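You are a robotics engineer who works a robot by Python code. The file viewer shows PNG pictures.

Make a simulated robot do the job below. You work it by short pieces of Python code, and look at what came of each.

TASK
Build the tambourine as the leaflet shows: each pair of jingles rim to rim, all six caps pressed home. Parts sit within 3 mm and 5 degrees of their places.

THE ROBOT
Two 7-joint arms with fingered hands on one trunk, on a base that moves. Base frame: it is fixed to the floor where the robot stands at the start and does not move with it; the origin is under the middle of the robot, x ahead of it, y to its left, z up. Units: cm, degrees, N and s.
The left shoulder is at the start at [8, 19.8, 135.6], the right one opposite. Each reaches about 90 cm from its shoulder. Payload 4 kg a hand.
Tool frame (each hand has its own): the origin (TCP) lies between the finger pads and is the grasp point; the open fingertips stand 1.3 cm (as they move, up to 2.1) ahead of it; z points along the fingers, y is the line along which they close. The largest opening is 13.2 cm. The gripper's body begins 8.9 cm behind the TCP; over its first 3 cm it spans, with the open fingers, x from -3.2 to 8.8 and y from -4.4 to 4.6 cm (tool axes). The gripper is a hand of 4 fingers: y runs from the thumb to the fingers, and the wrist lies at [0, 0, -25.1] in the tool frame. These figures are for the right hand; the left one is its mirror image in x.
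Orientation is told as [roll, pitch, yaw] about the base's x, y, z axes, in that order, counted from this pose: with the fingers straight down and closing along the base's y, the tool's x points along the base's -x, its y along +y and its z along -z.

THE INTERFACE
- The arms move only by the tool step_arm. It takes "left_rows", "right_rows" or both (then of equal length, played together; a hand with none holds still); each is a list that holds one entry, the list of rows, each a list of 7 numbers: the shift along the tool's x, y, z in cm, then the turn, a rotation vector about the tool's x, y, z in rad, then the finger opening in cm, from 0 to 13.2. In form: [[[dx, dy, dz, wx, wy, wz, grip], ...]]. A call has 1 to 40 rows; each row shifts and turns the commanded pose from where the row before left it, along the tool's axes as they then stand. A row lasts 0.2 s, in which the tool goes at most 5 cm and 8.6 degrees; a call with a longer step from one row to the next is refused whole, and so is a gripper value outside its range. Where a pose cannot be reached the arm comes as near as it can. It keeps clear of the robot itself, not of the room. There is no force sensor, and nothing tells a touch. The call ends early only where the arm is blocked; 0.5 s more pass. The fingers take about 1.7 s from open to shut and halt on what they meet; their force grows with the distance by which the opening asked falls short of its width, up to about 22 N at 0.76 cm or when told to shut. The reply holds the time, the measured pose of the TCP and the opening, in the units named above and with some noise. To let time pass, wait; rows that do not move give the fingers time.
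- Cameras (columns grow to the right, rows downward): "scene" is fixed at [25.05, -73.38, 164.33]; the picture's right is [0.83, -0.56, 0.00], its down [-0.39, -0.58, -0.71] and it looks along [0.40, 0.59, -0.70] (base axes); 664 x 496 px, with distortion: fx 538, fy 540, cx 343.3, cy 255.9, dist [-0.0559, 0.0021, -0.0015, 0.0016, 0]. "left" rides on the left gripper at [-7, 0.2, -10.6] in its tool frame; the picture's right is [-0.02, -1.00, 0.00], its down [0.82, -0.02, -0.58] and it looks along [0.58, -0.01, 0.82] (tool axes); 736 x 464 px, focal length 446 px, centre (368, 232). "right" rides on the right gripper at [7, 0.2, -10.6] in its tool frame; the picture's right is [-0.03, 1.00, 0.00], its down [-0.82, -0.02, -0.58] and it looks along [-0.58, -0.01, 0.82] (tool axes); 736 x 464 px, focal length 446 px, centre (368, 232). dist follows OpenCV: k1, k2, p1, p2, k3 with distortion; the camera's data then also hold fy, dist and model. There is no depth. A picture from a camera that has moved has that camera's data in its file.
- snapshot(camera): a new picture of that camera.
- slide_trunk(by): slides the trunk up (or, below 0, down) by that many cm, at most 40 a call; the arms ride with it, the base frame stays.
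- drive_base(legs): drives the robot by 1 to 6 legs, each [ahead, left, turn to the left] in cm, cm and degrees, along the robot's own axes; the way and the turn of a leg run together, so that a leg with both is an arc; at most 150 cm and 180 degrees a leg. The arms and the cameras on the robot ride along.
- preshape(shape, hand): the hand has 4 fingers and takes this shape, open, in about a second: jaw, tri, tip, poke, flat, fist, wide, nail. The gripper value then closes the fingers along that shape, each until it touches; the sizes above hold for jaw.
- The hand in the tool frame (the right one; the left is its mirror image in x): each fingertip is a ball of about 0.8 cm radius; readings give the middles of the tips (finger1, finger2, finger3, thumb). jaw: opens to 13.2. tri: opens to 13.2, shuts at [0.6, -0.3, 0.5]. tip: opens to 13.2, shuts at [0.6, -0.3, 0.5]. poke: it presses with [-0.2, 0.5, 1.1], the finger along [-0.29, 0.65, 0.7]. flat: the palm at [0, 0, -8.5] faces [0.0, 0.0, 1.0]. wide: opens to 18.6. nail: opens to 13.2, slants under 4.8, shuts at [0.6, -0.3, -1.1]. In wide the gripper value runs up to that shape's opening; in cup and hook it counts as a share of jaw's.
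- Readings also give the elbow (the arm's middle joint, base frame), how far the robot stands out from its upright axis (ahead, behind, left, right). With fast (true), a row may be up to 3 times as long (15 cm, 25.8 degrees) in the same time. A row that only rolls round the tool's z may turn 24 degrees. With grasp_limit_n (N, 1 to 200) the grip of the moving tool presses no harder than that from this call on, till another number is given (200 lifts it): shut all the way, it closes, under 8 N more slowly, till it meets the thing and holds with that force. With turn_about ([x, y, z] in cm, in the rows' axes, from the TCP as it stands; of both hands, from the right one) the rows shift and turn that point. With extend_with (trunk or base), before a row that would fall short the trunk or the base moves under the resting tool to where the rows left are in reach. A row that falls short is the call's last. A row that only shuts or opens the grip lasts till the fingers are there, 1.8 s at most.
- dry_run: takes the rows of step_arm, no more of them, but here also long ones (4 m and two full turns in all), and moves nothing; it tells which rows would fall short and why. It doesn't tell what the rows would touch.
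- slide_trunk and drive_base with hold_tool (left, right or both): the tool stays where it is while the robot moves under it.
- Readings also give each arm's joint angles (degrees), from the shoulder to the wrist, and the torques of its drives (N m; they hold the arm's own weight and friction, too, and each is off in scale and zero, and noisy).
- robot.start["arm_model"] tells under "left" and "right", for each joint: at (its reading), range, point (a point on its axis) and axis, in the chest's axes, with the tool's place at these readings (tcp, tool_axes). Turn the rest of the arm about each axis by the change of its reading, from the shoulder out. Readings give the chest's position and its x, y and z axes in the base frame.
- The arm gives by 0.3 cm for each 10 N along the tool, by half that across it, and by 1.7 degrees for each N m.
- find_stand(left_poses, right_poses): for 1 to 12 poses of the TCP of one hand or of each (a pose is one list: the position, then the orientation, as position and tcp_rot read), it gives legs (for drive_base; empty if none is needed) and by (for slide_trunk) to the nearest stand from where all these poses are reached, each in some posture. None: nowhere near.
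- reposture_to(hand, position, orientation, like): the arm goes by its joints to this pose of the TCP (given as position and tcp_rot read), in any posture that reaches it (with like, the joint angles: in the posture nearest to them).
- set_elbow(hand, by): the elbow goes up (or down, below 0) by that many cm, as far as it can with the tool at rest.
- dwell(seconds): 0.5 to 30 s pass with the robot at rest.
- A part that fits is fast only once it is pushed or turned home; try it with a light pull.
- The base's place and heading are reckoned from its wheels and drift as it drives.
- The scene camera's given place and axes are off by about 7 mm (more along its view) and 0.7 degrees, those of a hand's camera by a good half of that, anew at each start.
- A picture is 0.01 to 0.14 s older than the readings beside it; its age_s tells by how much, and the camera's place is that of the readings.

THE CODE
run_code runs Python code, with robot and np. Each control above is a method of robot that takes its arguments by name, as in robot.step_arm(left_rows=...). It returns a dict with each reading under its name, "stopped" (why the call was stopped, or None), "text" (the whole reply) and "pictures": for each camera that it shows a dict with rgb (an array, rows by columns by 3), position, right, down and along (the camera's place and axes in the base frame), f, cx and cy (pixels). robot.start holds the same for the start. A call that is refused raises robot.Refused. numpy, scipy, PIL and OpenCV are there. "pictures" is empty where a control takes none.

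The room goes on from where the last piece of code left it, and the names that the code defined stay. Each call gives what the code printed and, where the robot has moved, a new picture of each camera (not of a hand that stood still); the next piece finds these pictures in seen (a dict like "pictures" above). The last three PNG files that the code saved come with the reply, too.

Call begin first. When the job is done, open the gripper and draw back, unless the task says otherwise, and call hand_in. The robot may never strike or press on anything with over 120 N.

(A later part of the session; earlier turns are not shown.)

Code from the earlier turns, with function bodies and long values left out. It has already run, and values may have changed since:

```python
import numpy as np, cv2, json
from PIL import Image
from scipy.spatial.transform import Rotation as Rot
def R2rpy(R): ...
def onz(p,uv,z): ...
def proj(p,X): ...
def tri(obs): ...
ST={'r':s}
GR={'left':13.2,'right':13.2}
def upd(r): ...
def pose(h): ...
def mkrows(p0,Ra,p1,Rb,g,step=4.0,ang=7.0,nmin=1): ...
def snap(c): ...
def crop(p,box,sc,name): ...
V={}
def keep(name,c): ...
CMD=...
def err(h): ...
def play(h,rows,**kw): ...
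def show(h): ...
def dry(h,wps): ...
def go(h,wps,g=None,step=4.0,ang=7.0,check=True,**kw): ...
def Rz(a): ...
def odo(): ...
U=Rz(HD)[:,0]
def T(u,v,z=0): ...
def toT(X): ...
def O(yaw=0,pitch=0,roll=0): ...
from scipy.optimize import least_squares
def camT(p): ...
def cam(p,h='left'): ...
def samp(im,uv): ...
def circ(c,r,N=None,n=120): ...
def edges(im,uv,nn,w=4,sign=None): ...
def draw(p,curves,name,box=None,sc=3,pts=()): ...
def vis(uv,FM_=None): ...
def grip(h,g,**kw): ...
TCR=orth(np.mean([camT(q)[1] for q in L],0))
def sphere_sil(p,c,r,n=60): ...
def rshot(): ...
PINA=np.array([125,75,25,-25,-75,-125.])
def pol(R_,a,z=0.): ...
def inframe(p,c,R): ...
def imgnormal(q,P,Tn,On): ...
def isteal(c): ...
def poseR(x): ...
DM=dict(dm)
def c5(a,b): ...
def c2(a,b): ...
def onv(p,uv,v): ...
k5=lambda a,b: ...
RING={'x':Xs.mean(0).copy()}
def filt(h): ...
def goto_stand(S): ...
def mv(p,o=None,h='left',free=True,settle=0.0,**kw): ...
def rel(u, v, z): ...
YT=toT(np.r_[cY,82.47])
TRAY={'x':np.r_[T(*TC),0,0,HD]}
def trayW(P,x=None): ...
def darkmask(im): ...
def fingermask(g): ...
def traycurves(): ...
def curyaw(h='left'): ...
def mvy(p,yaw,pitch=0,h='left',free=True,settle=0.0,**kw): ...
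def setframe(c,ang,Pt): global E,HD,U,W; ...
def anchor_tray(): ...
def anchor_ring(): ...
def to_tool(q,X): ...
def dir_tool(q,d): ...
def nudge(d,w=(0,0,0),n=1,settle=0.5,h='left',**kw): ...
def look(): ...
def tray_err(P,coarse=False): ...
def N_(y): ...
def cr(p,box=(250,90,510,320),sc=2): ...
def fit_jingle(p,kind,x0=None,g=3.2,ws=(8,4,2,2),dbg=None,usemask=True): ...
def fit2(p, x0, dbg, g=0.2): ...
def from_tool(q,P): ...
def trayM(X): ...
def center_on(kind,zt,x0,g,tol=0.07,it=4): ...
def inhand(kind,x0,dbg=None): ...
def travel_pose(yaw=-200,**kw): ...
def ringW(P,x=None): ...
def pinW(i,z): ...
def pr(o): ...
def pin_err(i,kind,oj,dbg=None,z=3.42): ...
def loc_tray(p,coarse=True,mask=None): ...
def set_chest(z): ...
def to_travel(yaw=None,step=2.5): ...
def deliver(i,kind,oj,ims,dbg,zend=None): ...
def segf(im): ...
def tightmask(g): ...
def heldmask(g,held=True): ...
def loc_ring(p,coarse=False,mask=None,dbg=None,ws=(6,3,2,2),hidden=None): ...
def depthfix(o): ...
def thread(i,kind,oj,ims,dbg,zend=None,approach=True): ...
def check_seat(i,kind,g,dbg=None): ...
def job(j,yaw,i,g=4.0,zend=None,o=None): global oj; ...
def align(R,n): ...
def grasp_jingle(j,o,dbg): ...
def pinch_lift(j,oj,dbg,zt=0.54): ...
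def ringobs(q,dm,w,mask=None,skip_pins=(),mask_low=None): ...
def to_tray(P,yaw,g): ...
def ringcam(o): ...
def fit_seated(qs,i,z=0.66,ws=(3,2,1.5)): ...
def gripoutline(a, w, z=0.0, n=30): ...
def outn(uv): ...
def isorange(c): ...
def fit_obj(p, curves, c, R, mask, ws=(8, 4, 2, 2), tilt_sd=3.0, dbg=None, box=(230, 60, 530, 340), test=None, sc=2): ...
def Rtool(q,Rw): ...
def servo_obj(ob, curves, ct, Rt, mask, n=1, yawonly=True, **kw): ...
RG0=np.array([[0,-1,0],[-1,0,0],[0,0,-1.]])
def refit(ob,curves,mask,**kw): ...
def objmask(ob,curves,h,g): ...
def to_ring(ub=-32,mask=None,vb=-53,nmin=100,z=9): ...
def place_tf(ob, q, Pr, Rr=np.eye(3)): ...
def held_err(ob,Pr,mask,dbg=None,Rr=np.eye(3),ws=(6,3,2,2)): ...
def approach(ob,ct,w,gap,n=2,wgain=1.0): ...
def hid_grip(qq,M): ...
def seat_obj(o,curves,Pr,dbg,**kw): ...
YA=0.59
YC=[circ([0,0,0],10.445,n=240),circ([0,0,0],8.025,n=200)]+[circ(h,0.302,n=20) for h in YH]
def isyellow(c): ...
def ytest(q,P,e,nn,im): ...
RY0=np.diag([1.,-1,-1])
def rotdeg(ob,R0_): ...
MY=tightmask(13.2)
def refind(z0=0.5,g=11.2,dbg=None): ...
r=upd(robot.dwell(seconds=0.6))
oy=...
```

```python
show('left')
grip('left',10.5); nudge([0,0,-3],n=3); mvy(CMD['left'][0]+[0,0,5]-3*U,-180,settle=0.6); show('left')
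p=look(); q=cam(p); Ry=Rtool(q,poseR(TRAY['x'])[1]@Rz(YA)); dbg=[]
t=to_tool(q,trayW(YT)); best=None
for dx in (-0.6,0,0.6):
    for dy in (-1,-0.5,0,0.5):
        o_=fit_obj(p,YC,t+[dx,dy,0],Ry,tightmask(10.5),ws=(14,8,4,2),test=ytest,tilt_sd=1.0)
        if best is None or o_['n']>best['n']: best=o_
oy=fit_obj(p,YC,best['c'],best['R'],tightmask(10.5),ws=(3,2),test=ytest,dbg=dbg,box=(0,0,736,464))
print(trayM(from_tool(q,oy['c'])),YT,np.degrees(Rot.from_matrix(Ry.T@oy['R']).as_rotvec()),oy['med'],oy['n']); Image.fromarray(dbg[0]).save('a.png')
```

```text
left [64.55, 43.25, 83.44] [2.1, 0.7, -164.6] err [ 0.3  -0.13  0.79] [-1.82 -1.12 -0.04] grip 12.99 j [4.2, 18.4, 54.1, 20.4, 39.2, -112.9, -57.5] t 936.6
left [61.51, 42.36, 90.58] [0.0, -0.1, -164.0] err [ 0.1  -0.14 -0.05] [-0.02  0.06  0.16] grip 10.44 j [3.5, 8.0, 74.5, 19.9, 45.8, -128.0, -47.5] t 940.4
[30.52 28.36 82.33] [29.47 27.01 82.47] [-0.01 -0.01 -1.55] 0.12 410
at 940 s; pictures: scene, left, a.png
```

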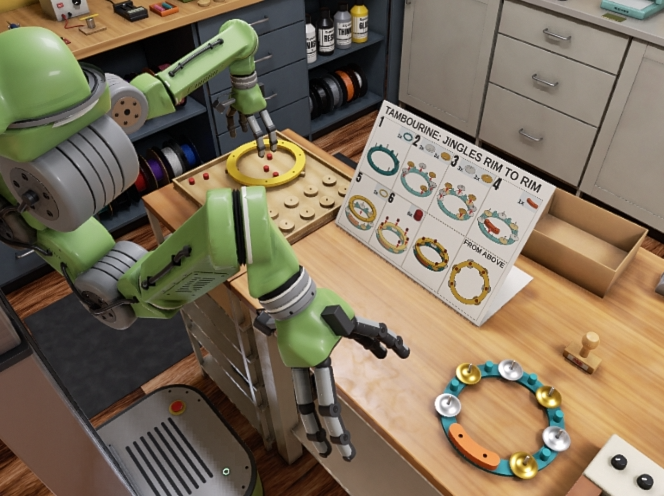

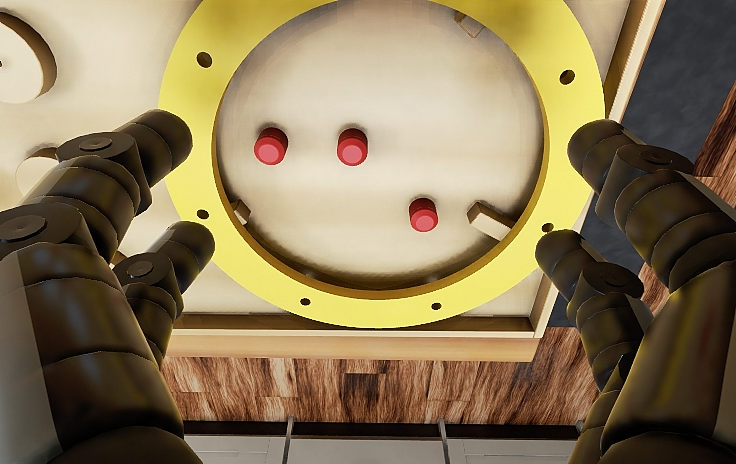

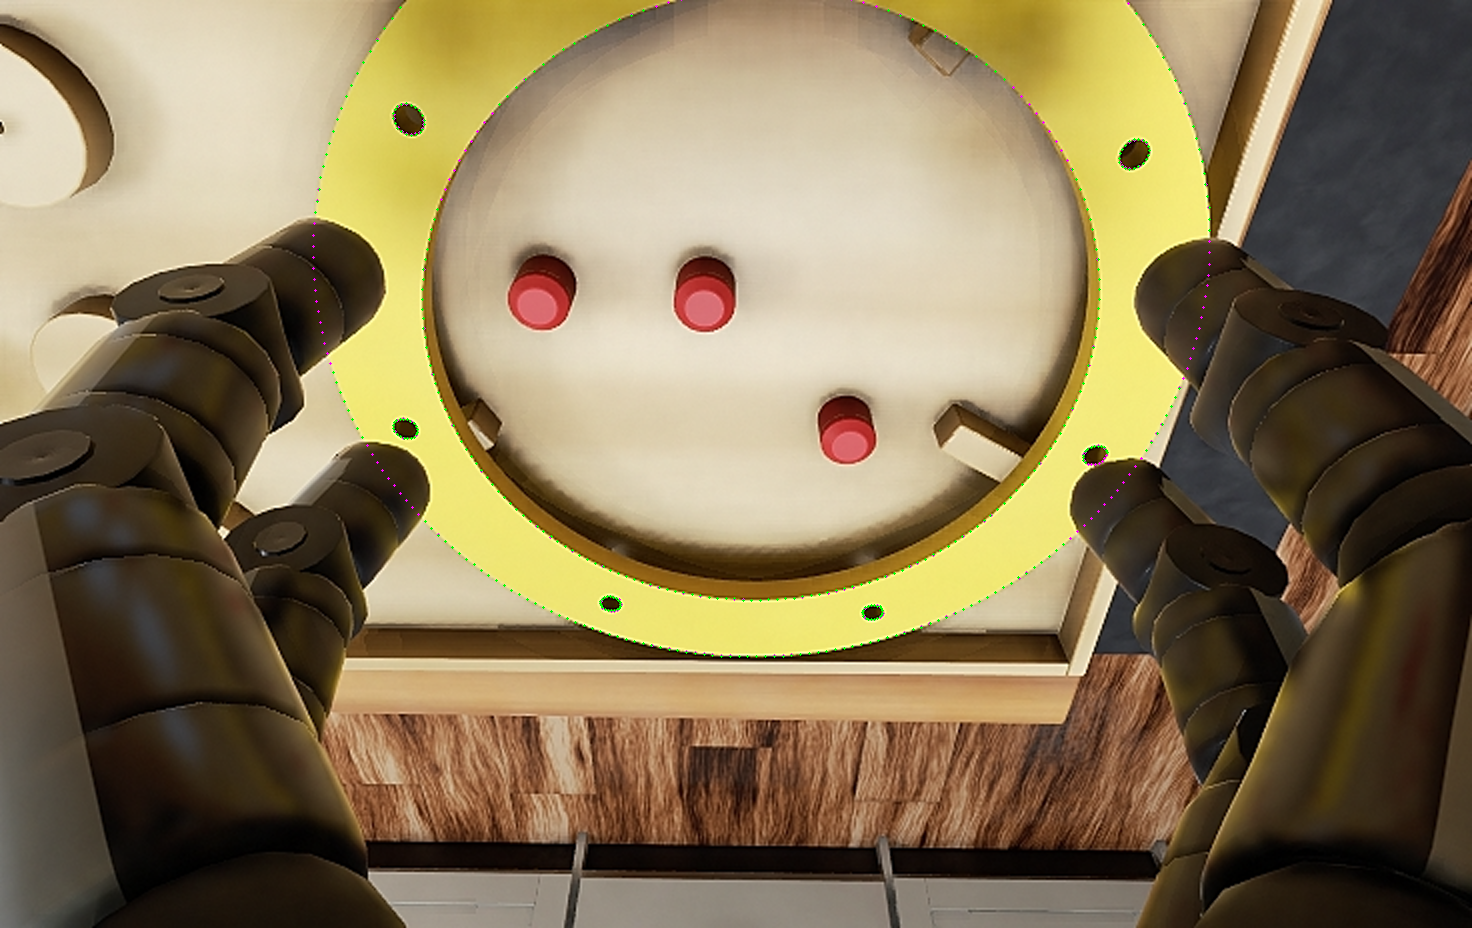

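```python
YW=from_tool(q,oy['c']); YRw=camT(q)[1]@TCR.T@oy['R']
YT_old=YT.copy(); YT=trayM(YW); YT[2]=82.47; YA=YA-1.55
r=upd(robot.preshape(shape='jaw',hand='left')); GR['left']=13.2; grip('left',3.3)
Rg=YRw@RG0.T; pg=YW-Rg@np.array([0,-9.1,0.1])
mvy(pg+[0,0,7],-271); mv(pg+[0,0,4],Rg,settle=0.6); show('left')
p=look(); q=cam(p); dbg=[]; MY=tightmask(3.3)
oy=fit_obj(p,YC,to_tool(q,YW),Rtool(q,YRw),MY,ws=(10,6,3,2),test=ytest,tilt_sd=0.1,dbg=dbg,box=(0,0,736,464)); print(oy['c'],rotdeg(oy,RG0),oy['med'],oy['n'])
Image.fromarray(dbg[0]).save('a.png')
```

```text
left [55.81, 41.28, 86.49] [-0.1, 0.1, 104.9] err [ 0.08 -0.16 -0.01] [-0.06 -0.08  0.08] grip 3.27 j [4.6, -7.6, 67.0, 48.0, 51.5, -136.5, -134.0] t 948.3
[-0.05 -9.28  4.02] [-0.13 -0.13 -0.09] 0.09 104
at 948 s; pictures: scene, left, a.png
```

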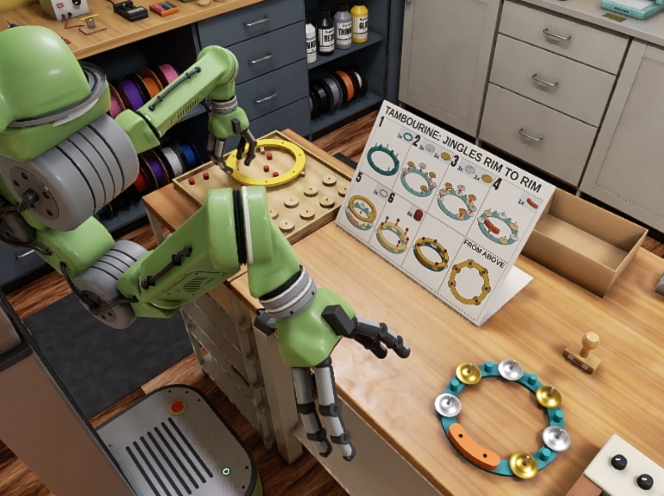

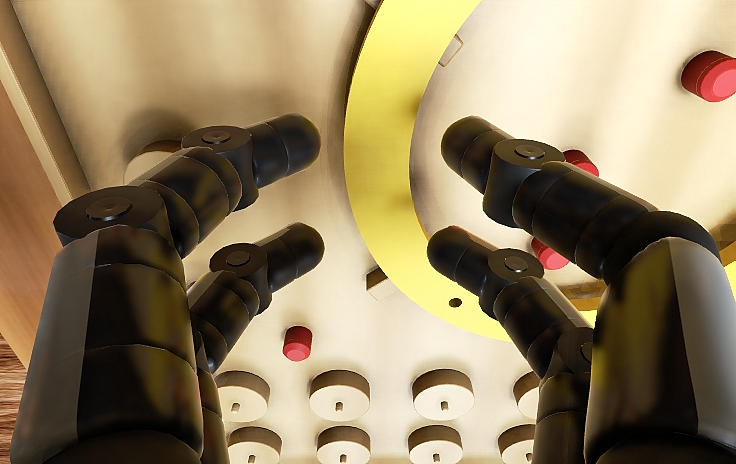

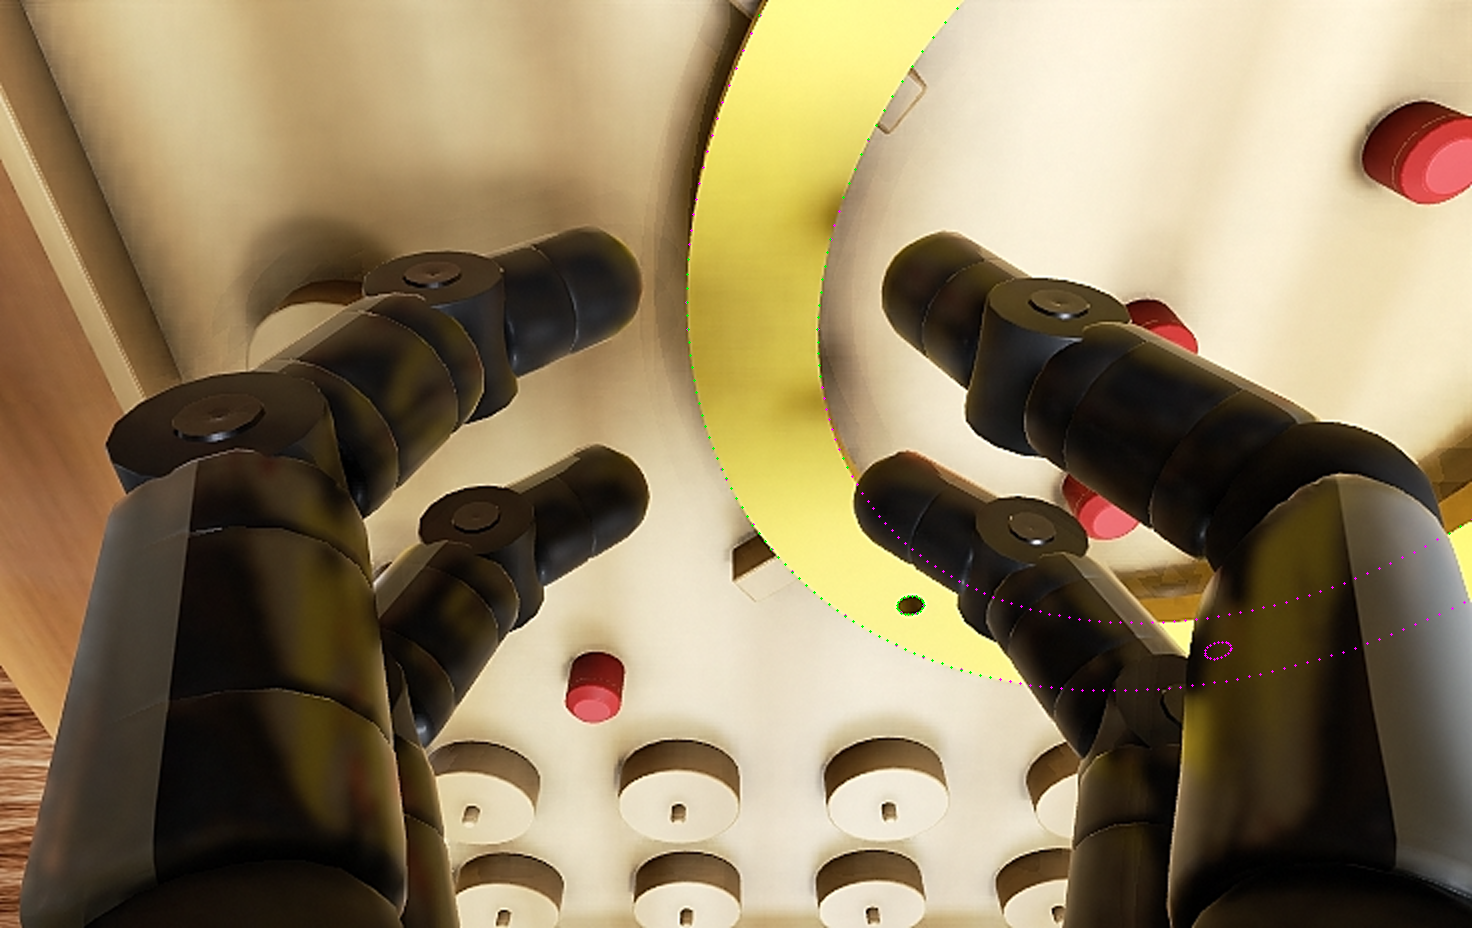

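```python
kw=dict(test=ytest,tilt_sd=0.1)
oy=servo_obj(oy,YC,(0,-9.1,1.8),RG0,MY,ws=(12,6,3,2),**kw)
assert abs(oy['c'][1]+9.1)<0.3
oy=servo_obj(oy,YC,(0,-9.1,0.9),RG0,MY,n=2,ws=(10,6,3,2),**kw)
oy=servo_obj(oy,YC,(0,-9.1,0.1),RG0,MY,n=2,ws=(10,6,3,2),**kw); show('left')
if abs(oy['c'][2]-0.1)>0.07: oy=servo_obj(oy,YC,(0,-9.1,0.1),RG0,MY,ws=(8,4,2),**kw)
MY=tightmask(2.3); dbg=[]
grip('left',2.7,grasp_limit_n=6); r=grip('left',1.5,grasp_limit_n=6); r=upd(robot.dwell(seconds=1.0)); print(r['left_fingertips']); oy=refit(oy,YC,MY,test=ytest,tilt_sd=1.0)
r=grip('left',1.2,grasp_limit_n=16); r=upd(robot.dwell(seconds=1.0)); print(r['left_fingertips']); oy=refit(oy,YC,MY,test=ytest,tilt_sd=1.0,dbg=dbg,box=(0,0,736,464)); print(rotdeg(oy,RG0))
```

```text
obj [ 0.05 -9.03  1.84] rot [-0.13 -0.12 -0.12] med 0.09 128
  obj [ 0.04 -9.13  0.96] rot [-0.13 -0.1  -0.09] med 0.13 136
  obj [ 0.06 -9.09  0.1 ] rot [-0.13 -0.09 -0.06] med 0.11 141
left [56.0, 41.43, 82.6] [-0.1, 0.1, 104.7] err [0.11 0.04 0.13] [-0.06 -0.08 -0.42] grip 3.27 j [4.7, -5.9, 59.7, 49.2, 46.5, -129.0, -139.2] t 951.7
[[-1.76, 1.77, 0.52], [1.85, 1.79, 0.51], [1.76, -1.79, 0.5], [-1.89, -1.89, 0.48]]
  held [ 0.06 -9.1   0.09] turn [-0.29  0.05 -0.03] med 0.09 120 w 2.27
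[[-1.8, 1.68, 0.51], [1.8, 1.66, 0.5], [1.76, -1.79, 0.5], [-1.91, -1.89, 0.55]]
  held [ 0.05 -9.09  0.08] turn [-0.22  0.06 -0.04] med 0.1 121 w 2.2
[-0.65  0.02 -0.13]
at 956 s; pictures: scene, left
```

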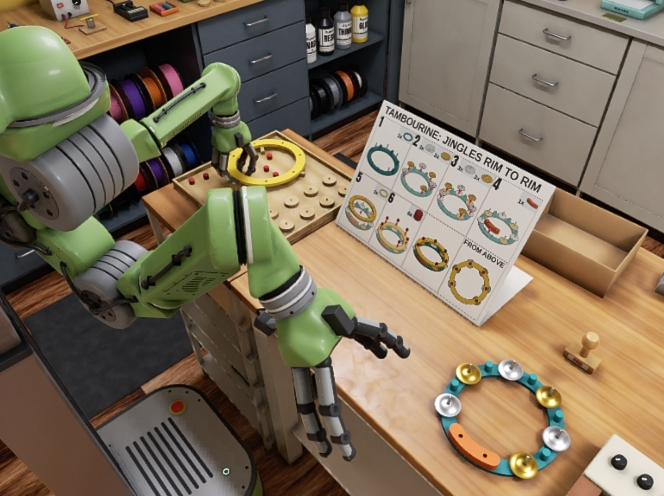

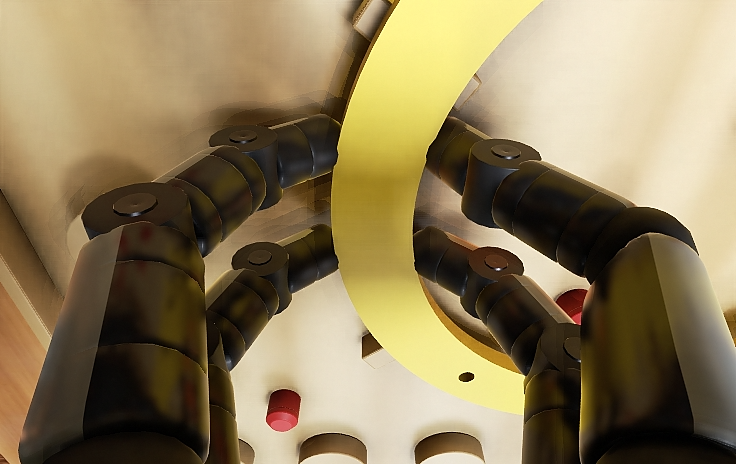

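```python
r=grip('left',0,grasp_limit_n=200); r=upd(robot.dwell(seconds=0.8)); print(r['left_fingertips']); oy=refit(oy,YC,MY,test=ytest,tilt_sd=3.0)
for dz in (-0.3,-0.4,-0.5):
    nudge([0,0,dz],n=3,settle=0.8); oy=refit(oy,YC,MY,test=ytest,tilt_sd=5.0); print(rotdeg(oy,RG0),ST['r']['left_fingertips'])
crop(snap('scene'),(200,110,330,210),7,'a.png')
```

```text
[[-1.81, 1.69, 0.38], [1.75, 1.69, 0.35], [1.77, -1.65, 0.41], [-1.76, -1.78, 0.43]]
  held [ 0.05 -9.08  0.05] turn [ 0.01 -0.03  0.03] med 0.09 120 w 2.2
  held [ 0.09 -9.1   0.2 ] turn [-0.85  0.23  0.21] med 0.11 122 w 2.2
[-1.48  0.22  0.11] [[-1.81, 1.69, 0.38], [1.75, 1.69, 0.35], [1.77, -1.65, 0.41], [-1.76, -1.78, 0.43]]
  held [ 0.03 -9.1   0.22] turn [-0.28 -0.15 -0.36] med 0.09 121 w 2.26
[-1.76  0.07 -0.25] [[-1.81, 1.69, 0.38], [1.75, 1.69, 0.35], [1.77, -1.65, 0.41], [-1.79, -1.72, 0.4]]
  held [ 0.02 -9.09  0.19] turn [ 0.2  -0.12 -0.  ] med 0.1 119 w 2.26
[-1.56 -0.05 -0.26] [[-1.81, 1.69, 0.38], [1.75, 1.69, 0.35], [1.77, -1.65, 0.41], [-1.79, -1.72, 0.4]]
at 963 s; pictures: scene, left, a.png
```

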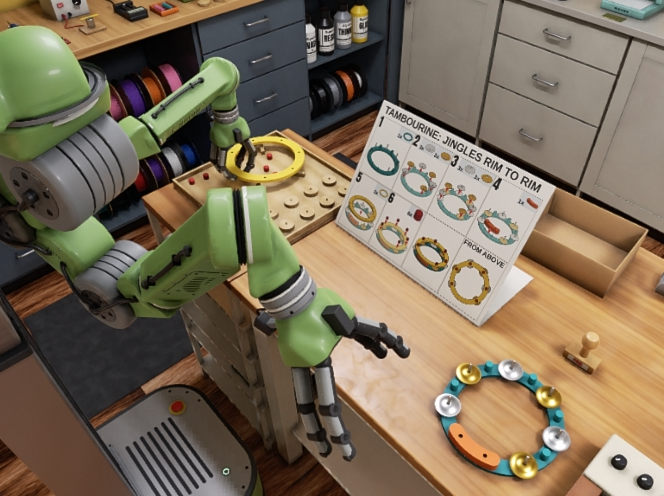

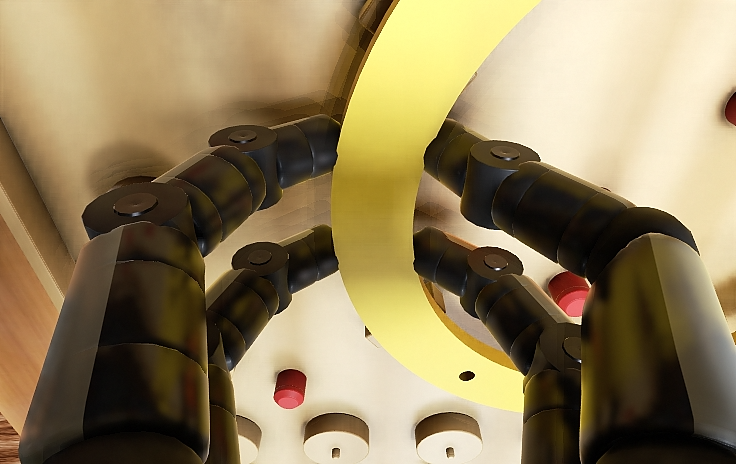

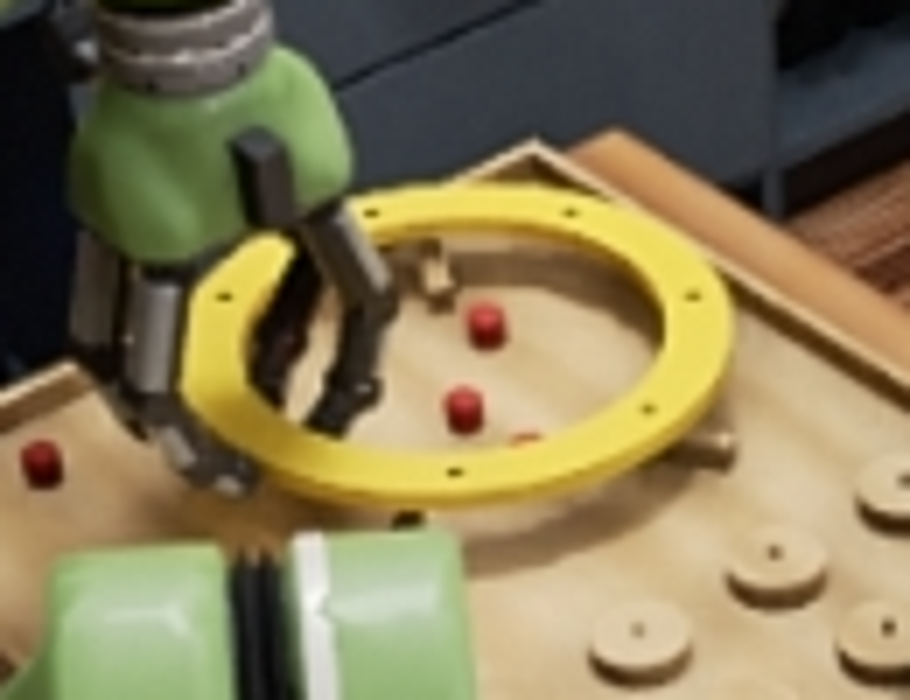

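```python
go('left',[(np.r_[CMD['left'][0][:2],89.5],None)],step=1.0); oy=refit(oy,YC,MY,test=ytest,tilt_sd=5.0)
o_=toT(np.r_[odo()[:2],0]); print(o_)
goto_stand(T(-45,o_[1])); oy=refit(oy,YC,MY,test=ytest,tilt_sd=5.0)
mv(rel(52,5,89.5),None,step=2.0); 
goto_stand(T(-44,-56)); oy=refit(oy,YC,MY,test=ytest,tilt_sd=5.0); print(rotdeg(oy,RG0)); show('left'); print(toT(CMD['left'][0]))
E0=np.array([48.35,5.7,0]); f0=lambda X:np.r_[((X-E0)@Rz(8.7))[:2],X[2]]
print('stand foot',f0(onz(V['r0'],(185,378),81)),f0(onz(V['r1'],(268,190),81)),'mic',f0(tri([(V['r1'],(259,315)),(V['r2'],(254,405))])[0]),'hoop',f0(tri([(V['r1'],(264,346)),(V['r2'],(258,401))])[0]))
```

```text
held [-0.02 -9.09  0.23] turn [-0.14  0.17 -0.24] med 0.11 119 w 2.25
[-30.46   5.19   0.  ]
  held [-0.01 -9.09  0.24] turn [-0.06 -0.03 -0.04] med 0.12 120 w 2.25
  held [-0.03 -9.09  0.23] turn [-0.05 -0.05  0.06] med 0.11 120 w 2.25
[-1.81  0.05 -0.48]
left [63.74, -38.31, 89.59] [-0.1, 0.0, 105.2] err [0. 0. 0.] [0. 0. 0.] grip 2.25 j [-18.5, -4.6, 74.4, 37.8, 52.0, -137.2, -110.5] t 974.0
[  7.47 -50.46  89.59]
stand foot [ 32.96 -89.12  81.  ] [ 33.44 -90.31  81.  ] mic [ 31.95 -88.99 104.77] hoop [  69.25 -122.4   104.93]
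at 974 s; pictures: scene, right, left
```

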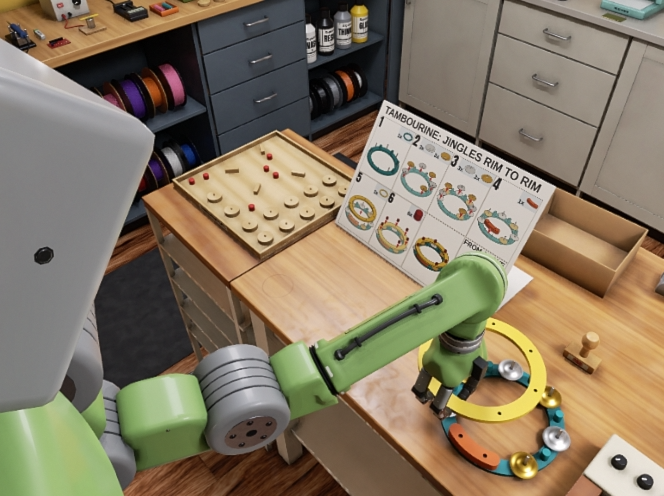

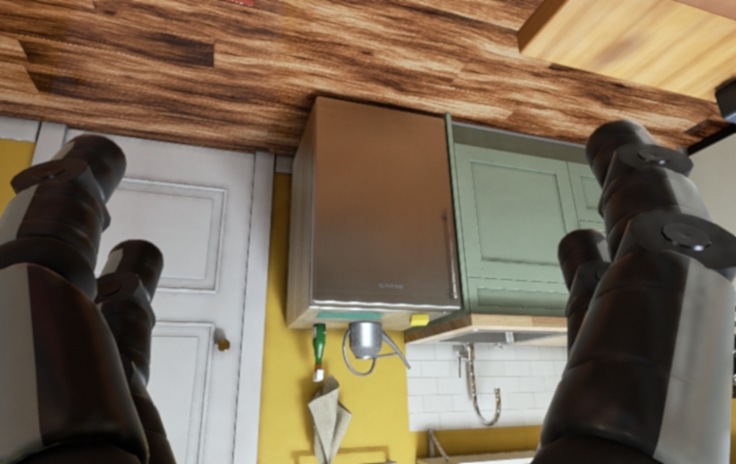

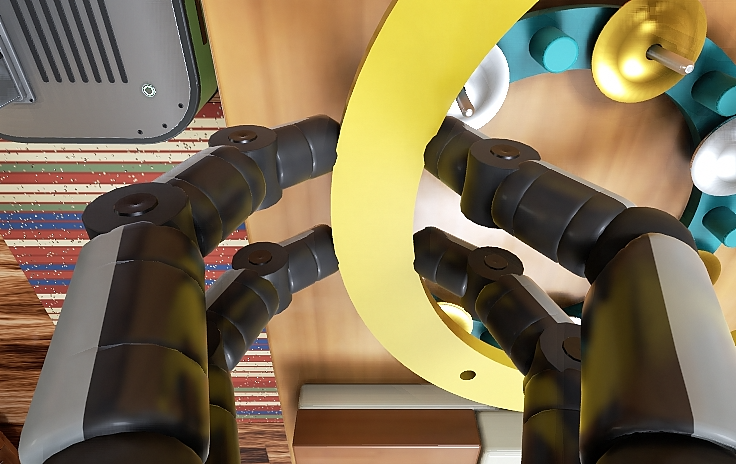

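```python
print(toT(CMD['right'][0]),R2rpy(CMD['right'][1]))
wp=[(T(-4,-92,106),O(-25,-25)),(T(6,-80,101),O(25,-8)),(T(12,-76,99),O(60,0)),(T(14,-74,97),O(85,0))]
print(dry('right',wp))
```

```text
[ -22.2  -110.97  107.33] [  0.3 -35.  -54.1]
right hand would fall short: row 1, 2, 3, 4 (row 1: the arm would meet the robot's body; short by 14.3 cm and 25.0 degrees; another posture of the arm reaches the last pose; with extend_with the robot looks for a place from which the rows are in reach)
at 974 s; pictures: scene
```

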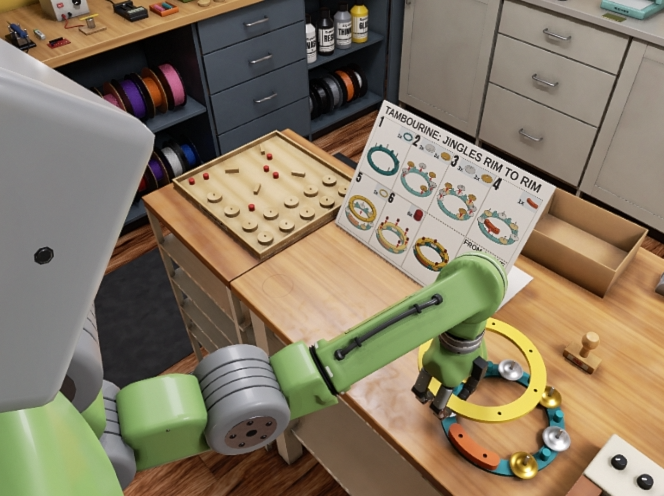

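```python
wp=[(T(-10,-120,106),O(-60,-35)),(T(5,-103,104),O(-35,-30)),(T(12,-86,101),O(-5,-20)),(T(13,-79,99),O(40,-5)),(T(14,-75,97),O(85,0))]
t=dry('right',wp); print(t)
if t.startswith('every'):
    go('right',wp,step=3); upd(robot.dwell(seconds=0.7)); show('right'); show('left'); pr_=keep('obs0','right')
```

```text
every row is in reach
right [76.72, -60.0, 96.86] [0.3, -0.1, 100.6] err [ 0.03  0.16 -0.14] [ 0.04  0.31 -0.16] grip 13.17 j [-0.5, 12.4, 83.6, 12.1, 127.3, 138.5, -46.9] t 982.3
left [63.82, -38.23, 89.53] [-0.1, 0.1, 105.2] err [ 0.08  0.08 -0.06] [-0.1  -0.03 -0.  ] grip 2.25 j [-18.5, -5.2, 77.4, 35.7, 52.5, -137.9, -109.9] t 982.3
at 982 s; pictures: scene, right
```

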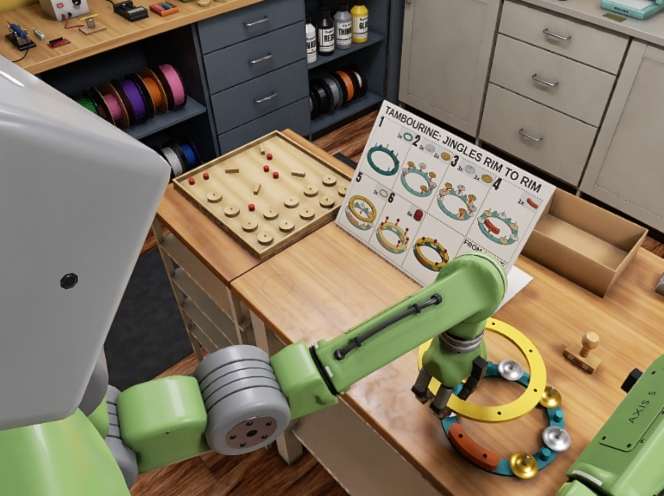

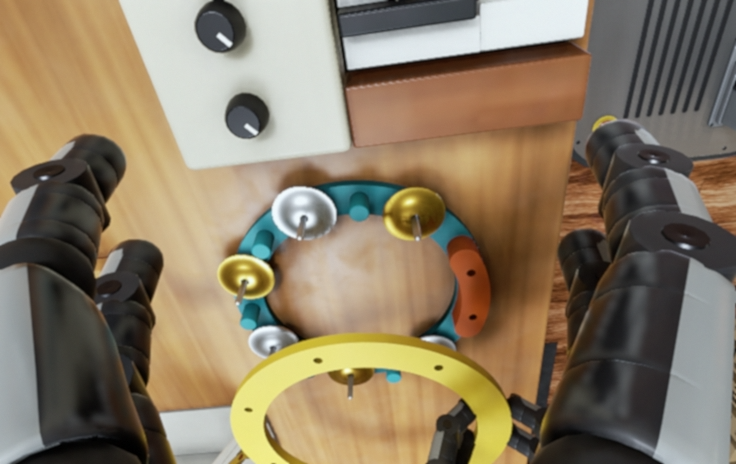

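```python
go('right',[(T(21,-70,94.5),O(110,0))],step=2); upd(robot.dwell(seconds=0.8)); show('right')
FMR=np.zeros((464,736),np.uint8)
cv2.fillPoly(FMR,[np.array([(0,205),(8,175),(75,128),(115,135),(130,165),(112,235),(165,238),(160,350),(165,420),(180,464),(0,464)]),np.array([(736,195),(690,150),(630,115),(582,130),(590,222),(553,235),(560,390),(535,464),(736,464)])],1)
def ymask(q,M):
    # q in the yellow ring's frame
    K=np.zeros_like(M); a=np.arange(0,360,5.)
    for k in a:
        P=np.vstack([pol(r_,np.array([k,k+5]),z) for r_ in(8.0,10.47) for z in(0,-0.8)])
        if (((P-q['position'])@q['along'])>2).all(): cv2.fillConvexPoly(K,cv2.convexHull(np.clip(proj(q,P),-3000,3000).astype(np.int32)),1)
    M|=cv2.dilate(K,np.ones((5,5),np.uint8))
def lefthand_mask(q,M):
    # q in the base frame; rough hull of the left hand
    p_,R_=pose('left')
    for a in(-1.8,1.8):
        for b in(-1,1):
            ch=[((a,b*1.8,0.5),1.1),((a,b*3.5,-1.1),1.4),((a,b*4.4,-4.4),1.5),((a,b*3.4,-8),1.6)]
            for (c0,r0),(c1,r1) in zip(ch[:-1],ch[1:]):
                P=np.vstack([sphere_sil(q,p_+R_@c0,r0,16),sphere_sil(q,p_+R_@c1,r1,16)]); cv2.fillConvexPoly(M,cv2.convexHull(np.clip(proj(q,P),-3000,3000).astype(np.int32)),1)
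RR={'x':None}
def fit_teal_r(p,x,yel,ws=(5,3,2,2),coarse=False):
    im=p['rgb']; x=x.copy()
    if coarse:
        tl=isteal(im.astype(float)).astype(float); a=np.arange(0,360,2.)
        Pin=np.vstack([pol(r_,a) for r_ in(8.2,8.7,9.8,10.3)]); Pout=np.vstack([pol(r_,a,-0.3) for r_ in(7.3,7.7,10.8,11.2)]); best=(-1e9,None)
        def sc(P,y):
            uv=proj(p,ringW(P,y)); u=uv[:,0].round().astype(int); v=uv[:,1].round().astype(int); ok=(u>=0)&(u<736)&(v>=0)&(v<464); return tl[v[ok],u[ok]].sum()
        for dx in np.arange(-3,3.01,0.12):
            for dy in np.arange(-3,3.01,0.12):
                y=x+[dx,dy,0,0,0,0]; s_=sc(Pin,y)-sc(Pout,y)
                if s_>best[0]: best=(s_,y)
        x=best[1]; ws=(10,8,6)+tuple(ws)
    xp=x.copy(); M0=FMR.copy(); lefthand_mask(p,M0)
    if yel is not None: ymask(inframe(p,*yel),M0)
    for w in ws:
        qq=inframe(p,*poseR(x)); M=np.zeros_like(M0); M2=M0.copy(); hid_grip(qq,M2)
        for i in range(6): cv2.fillConvexPoly(M,cv2.convexHull(proj(qq,np.vstack([circ(pol(9.24,PINA[i],0.55),2.33),circ(pol(9.24,PINA[i],1.1),1.0)])).astype(np.int32)),1)
        P,e,nn,ok,K=ringobs(qq,DM,w,M2,mask_low=M)
        # pins above the yellow ring's hole are not hidden by it; dome rims add weak points
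        sd=np.array([1,1,0.5,0.5,0.5,2]) if coarse else np.array([0.15,0.15,0.1,0.05,0.05,0.05])
        so=least_squares(lambda y:np.r_[((proj(inframe(p,*poseR(y)),P[ok])-e[ok])*nn[ok]).sum(1),0.4*(y-xp)/sd],x,loss='soft_l1',f_scale=0.4); x=so.x
    return dict(x=x,med=round(float(np.median(abs(so.fun))),2),n=int(ok.sum()),e=e[ok],P=P)
def fit_yellow_w(p,c,R,ws=(14,10,6,3,2,2)):
    im=p['rgb']; P=np.vstack(YC); x=np.zeros(6); M=FMR.copy(); lefthand_mask(p,M)
    cr_=lambda y:(c+y[:3],Rot.from_rotvec(np.radians(y[3:])).as_matrix()@R)
    for w in ws:
        q=inframe(p,*cr_(x)); uvs=[proj(q,k) for k in YC]; uv=np.vstack(uvs); nn=np.vstack([outn(u) for u in uvs])
        rr=np.hypot(P[:,0],P[:,1]); outer=rr>10; hole=(rr>8.5)&~outer; no=nn*np.where(outer,1,-1)[:,None]
        wall=((proj(q,P-[0,0,0.8])-uv)*no).sum(1)
        e1,g1=edges(im,uv,no,w,sign=(-0.3,-0.6,0.7)); e2,g2=edges(im,uv,no,min(w,4) ,sign=(-0.6,-0.7,-0.1)); e3,g3=edges(im,uv,no,w,sign=(-0.6,-0.7,-0.1))
        wl=(wall>2.5)|hole; e=np.where(wl[:,None],np.where(hole[:,None],e2,e3),e1); g=np.where(wl,np.where(hole,g2,g3),g1)
        ok=(g>4)&vis(uv,M)&isyellow(samp(im,(e-2.5*no)[None])[0])&(wl|(wall<0))
        so=least_squares(lambda y:np.r_[((proj(inframe(p,*cr_(y)),P[ok])-e[ok])*no[ok]).sum(1),y[3:]/3],x,loss='cauchy',f_scale=0.6 if w<6 else 2); x=so.x
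    c1,R1=cr_(x); return dict(c=c1,R=R1,med=round(float(np.median(abs(so.fun))),2),n=int(ok.sum()),nh=int((ok&hole).sum()),e=e[ok])
p=keep('obs','right'); pl_=look(); ql=cam(pl_)
yw=(from_tool(ql,oy['c']),camT(ql)[1]@TCR.T@oy['R'])
fy=fit_yellow_w(p,*yw); print(fy['c']-yw[0],fy['med'],fy['n'],fy['nh'])
ft=fit_teal_r(p,RING['x'],(fy['c'],fy['R']),coarse=True); print(ft['x']-RING['x'],ft['med'],ft['n'])
def drawboth(p,ft,fy,name='a.png'):
    draw(p,[ringW(ft['P'],ft['x']),np.vstack(YC)@fy['R'].T+fy['c']],name,(130,60,620,464),3,pts=np.vstack([ft['e'],fy['e']]))
drawboth(p,ft,fy)
```

```text
right [82.26, -53.46, 94.64] [0.3, 0.1, 125.5] err [ 0.19 -0.02  0.14] [-0.26  0.19 -0.26] grip 13.17 j [-5.4, 36.2, 54.8, 11.2, 134.0, 128.1, -60.2] t 984.5
[ 0.21  0.56 -0.45] 0.29 304 80
[ 0.14  0.9  -0.39 -0.01 -0.31  0.79] 0.26 282
at 984 s; pictures: scene, right, a.png
```

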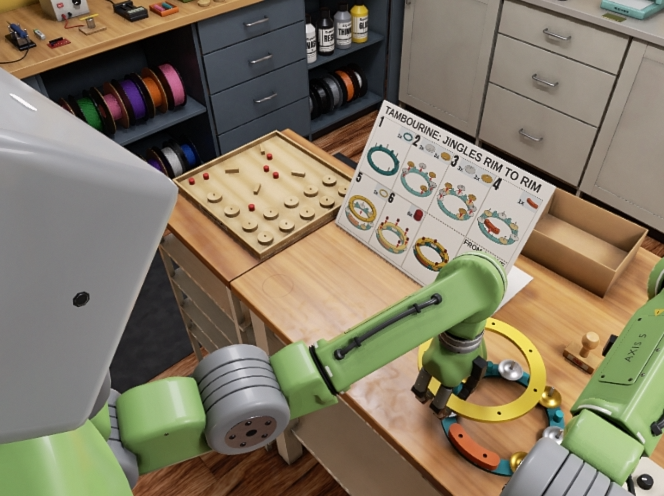

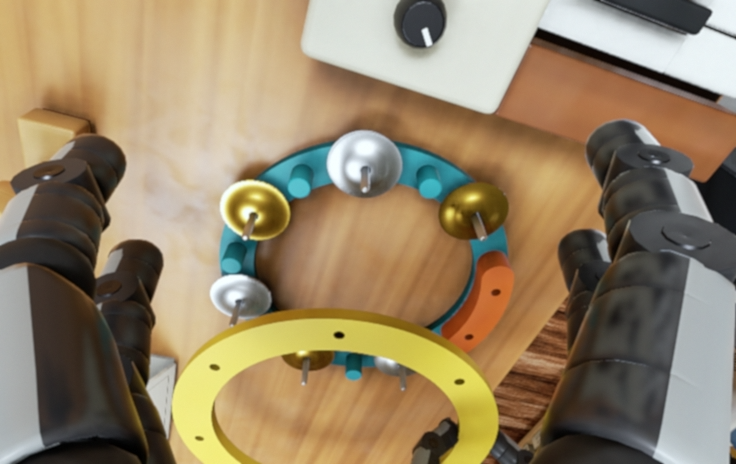

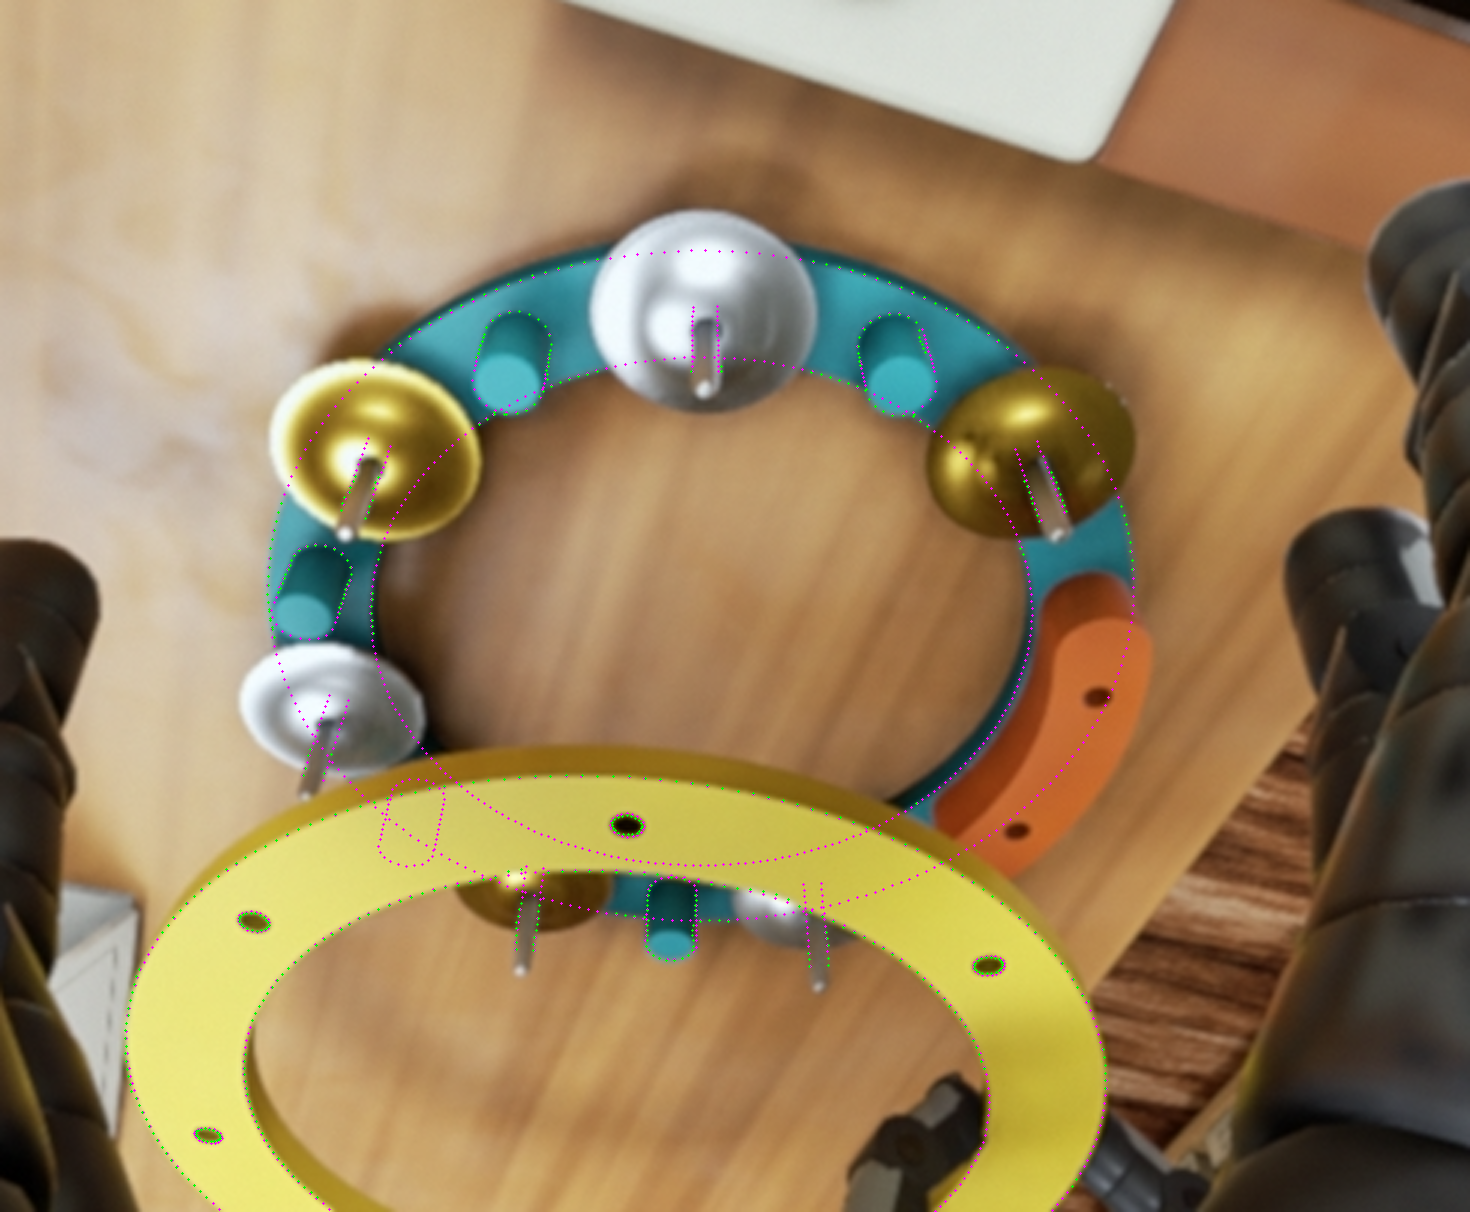

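```python
def relpose(ft,fy):
    c,R=poseR(ft['x']); return R.T@(fy['c']-c),np.degrees(Rot.from_matrix(R.T@fy['R']).as_rotvec())
def ymove(ft,fy,z,n=2,gain=1.0,tiltgain=1.0):
    c,R=poseR(ft['x']); ct=c+R@[0,0,z]; w=Rot.from_matrix(R@fy['R'].T).as_rotvec()*[tiltgain,tiltgain,gain]; D=Rot.from_rotvec(w).as_matrix()
    p0,R0_=CMD['left']; d=ct-fy['c']; d[:2]*=gain; p1=fy['c']+d+D@(p0+OFF-fy['c'])-OFF
    play('left',mkrows(p0,R0_,p1,D@R0_,GR['left'],step=1.5,ang=2,nmin=n)); upd(robot.dwell(seconds=0.7))
    return fy['c']+d,D@fy['R']
OFF=np.array([0.2,0.56,-0.45])
def yobs(ft,pred):
    p=keep('obs','right'); fy=fit_yellow_w(p,*pred,ws=(8,5,3,2,2)); ft2=fit_teal_r(p,ft['x'],(fy['c'],fy['R']))
    t,a=relpose(ft2,fy); print('  yellow rel',t,'rot',a,'| y',fy['med'],fy['n'],fy['nh'],'t',ft2['med'],ft2['n'],(ft2['x']-ft['x']),'arm',*err('left')); return p,ft2,fy
print(relpose(ft,fy))
pred=ymove(ft,fy,8.6); p,ft,fy=yobs(ft,pred)
pred=ymove(ft,fy,3.42+0.8+1.5); p,ft,fy=yobs(ft,pred); drawboth(p,ft,fy)
```

```text
(array([0.23, 6.25, 8.71]), array([ 0.07,  2.06, -2.9 ]))
  yellow rel [ 0.12 -0.34  8.59] rot [-0.06 -0.22 -0.79] | y 0.29 428 120 t 0.27 308 [ 0.01 -0.    0.   -0.01  0.02  0.01] arm [ 0.11 -0.08 -0.11] [-0.16 -0.09 -0.3 ]
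  yellow rel [-0.16  0.04  5.84] rot [ 0.04  0.21 -0.03] | y 0.28 449 120 t 0.23 247 [ 0.    0.   -0.02  0.05  0.04  0.02] arm [-0.11 -0.19  0.15] [-0.23  0.27 -0.19]
at 988 s; pictures: scene, left, a.png
```

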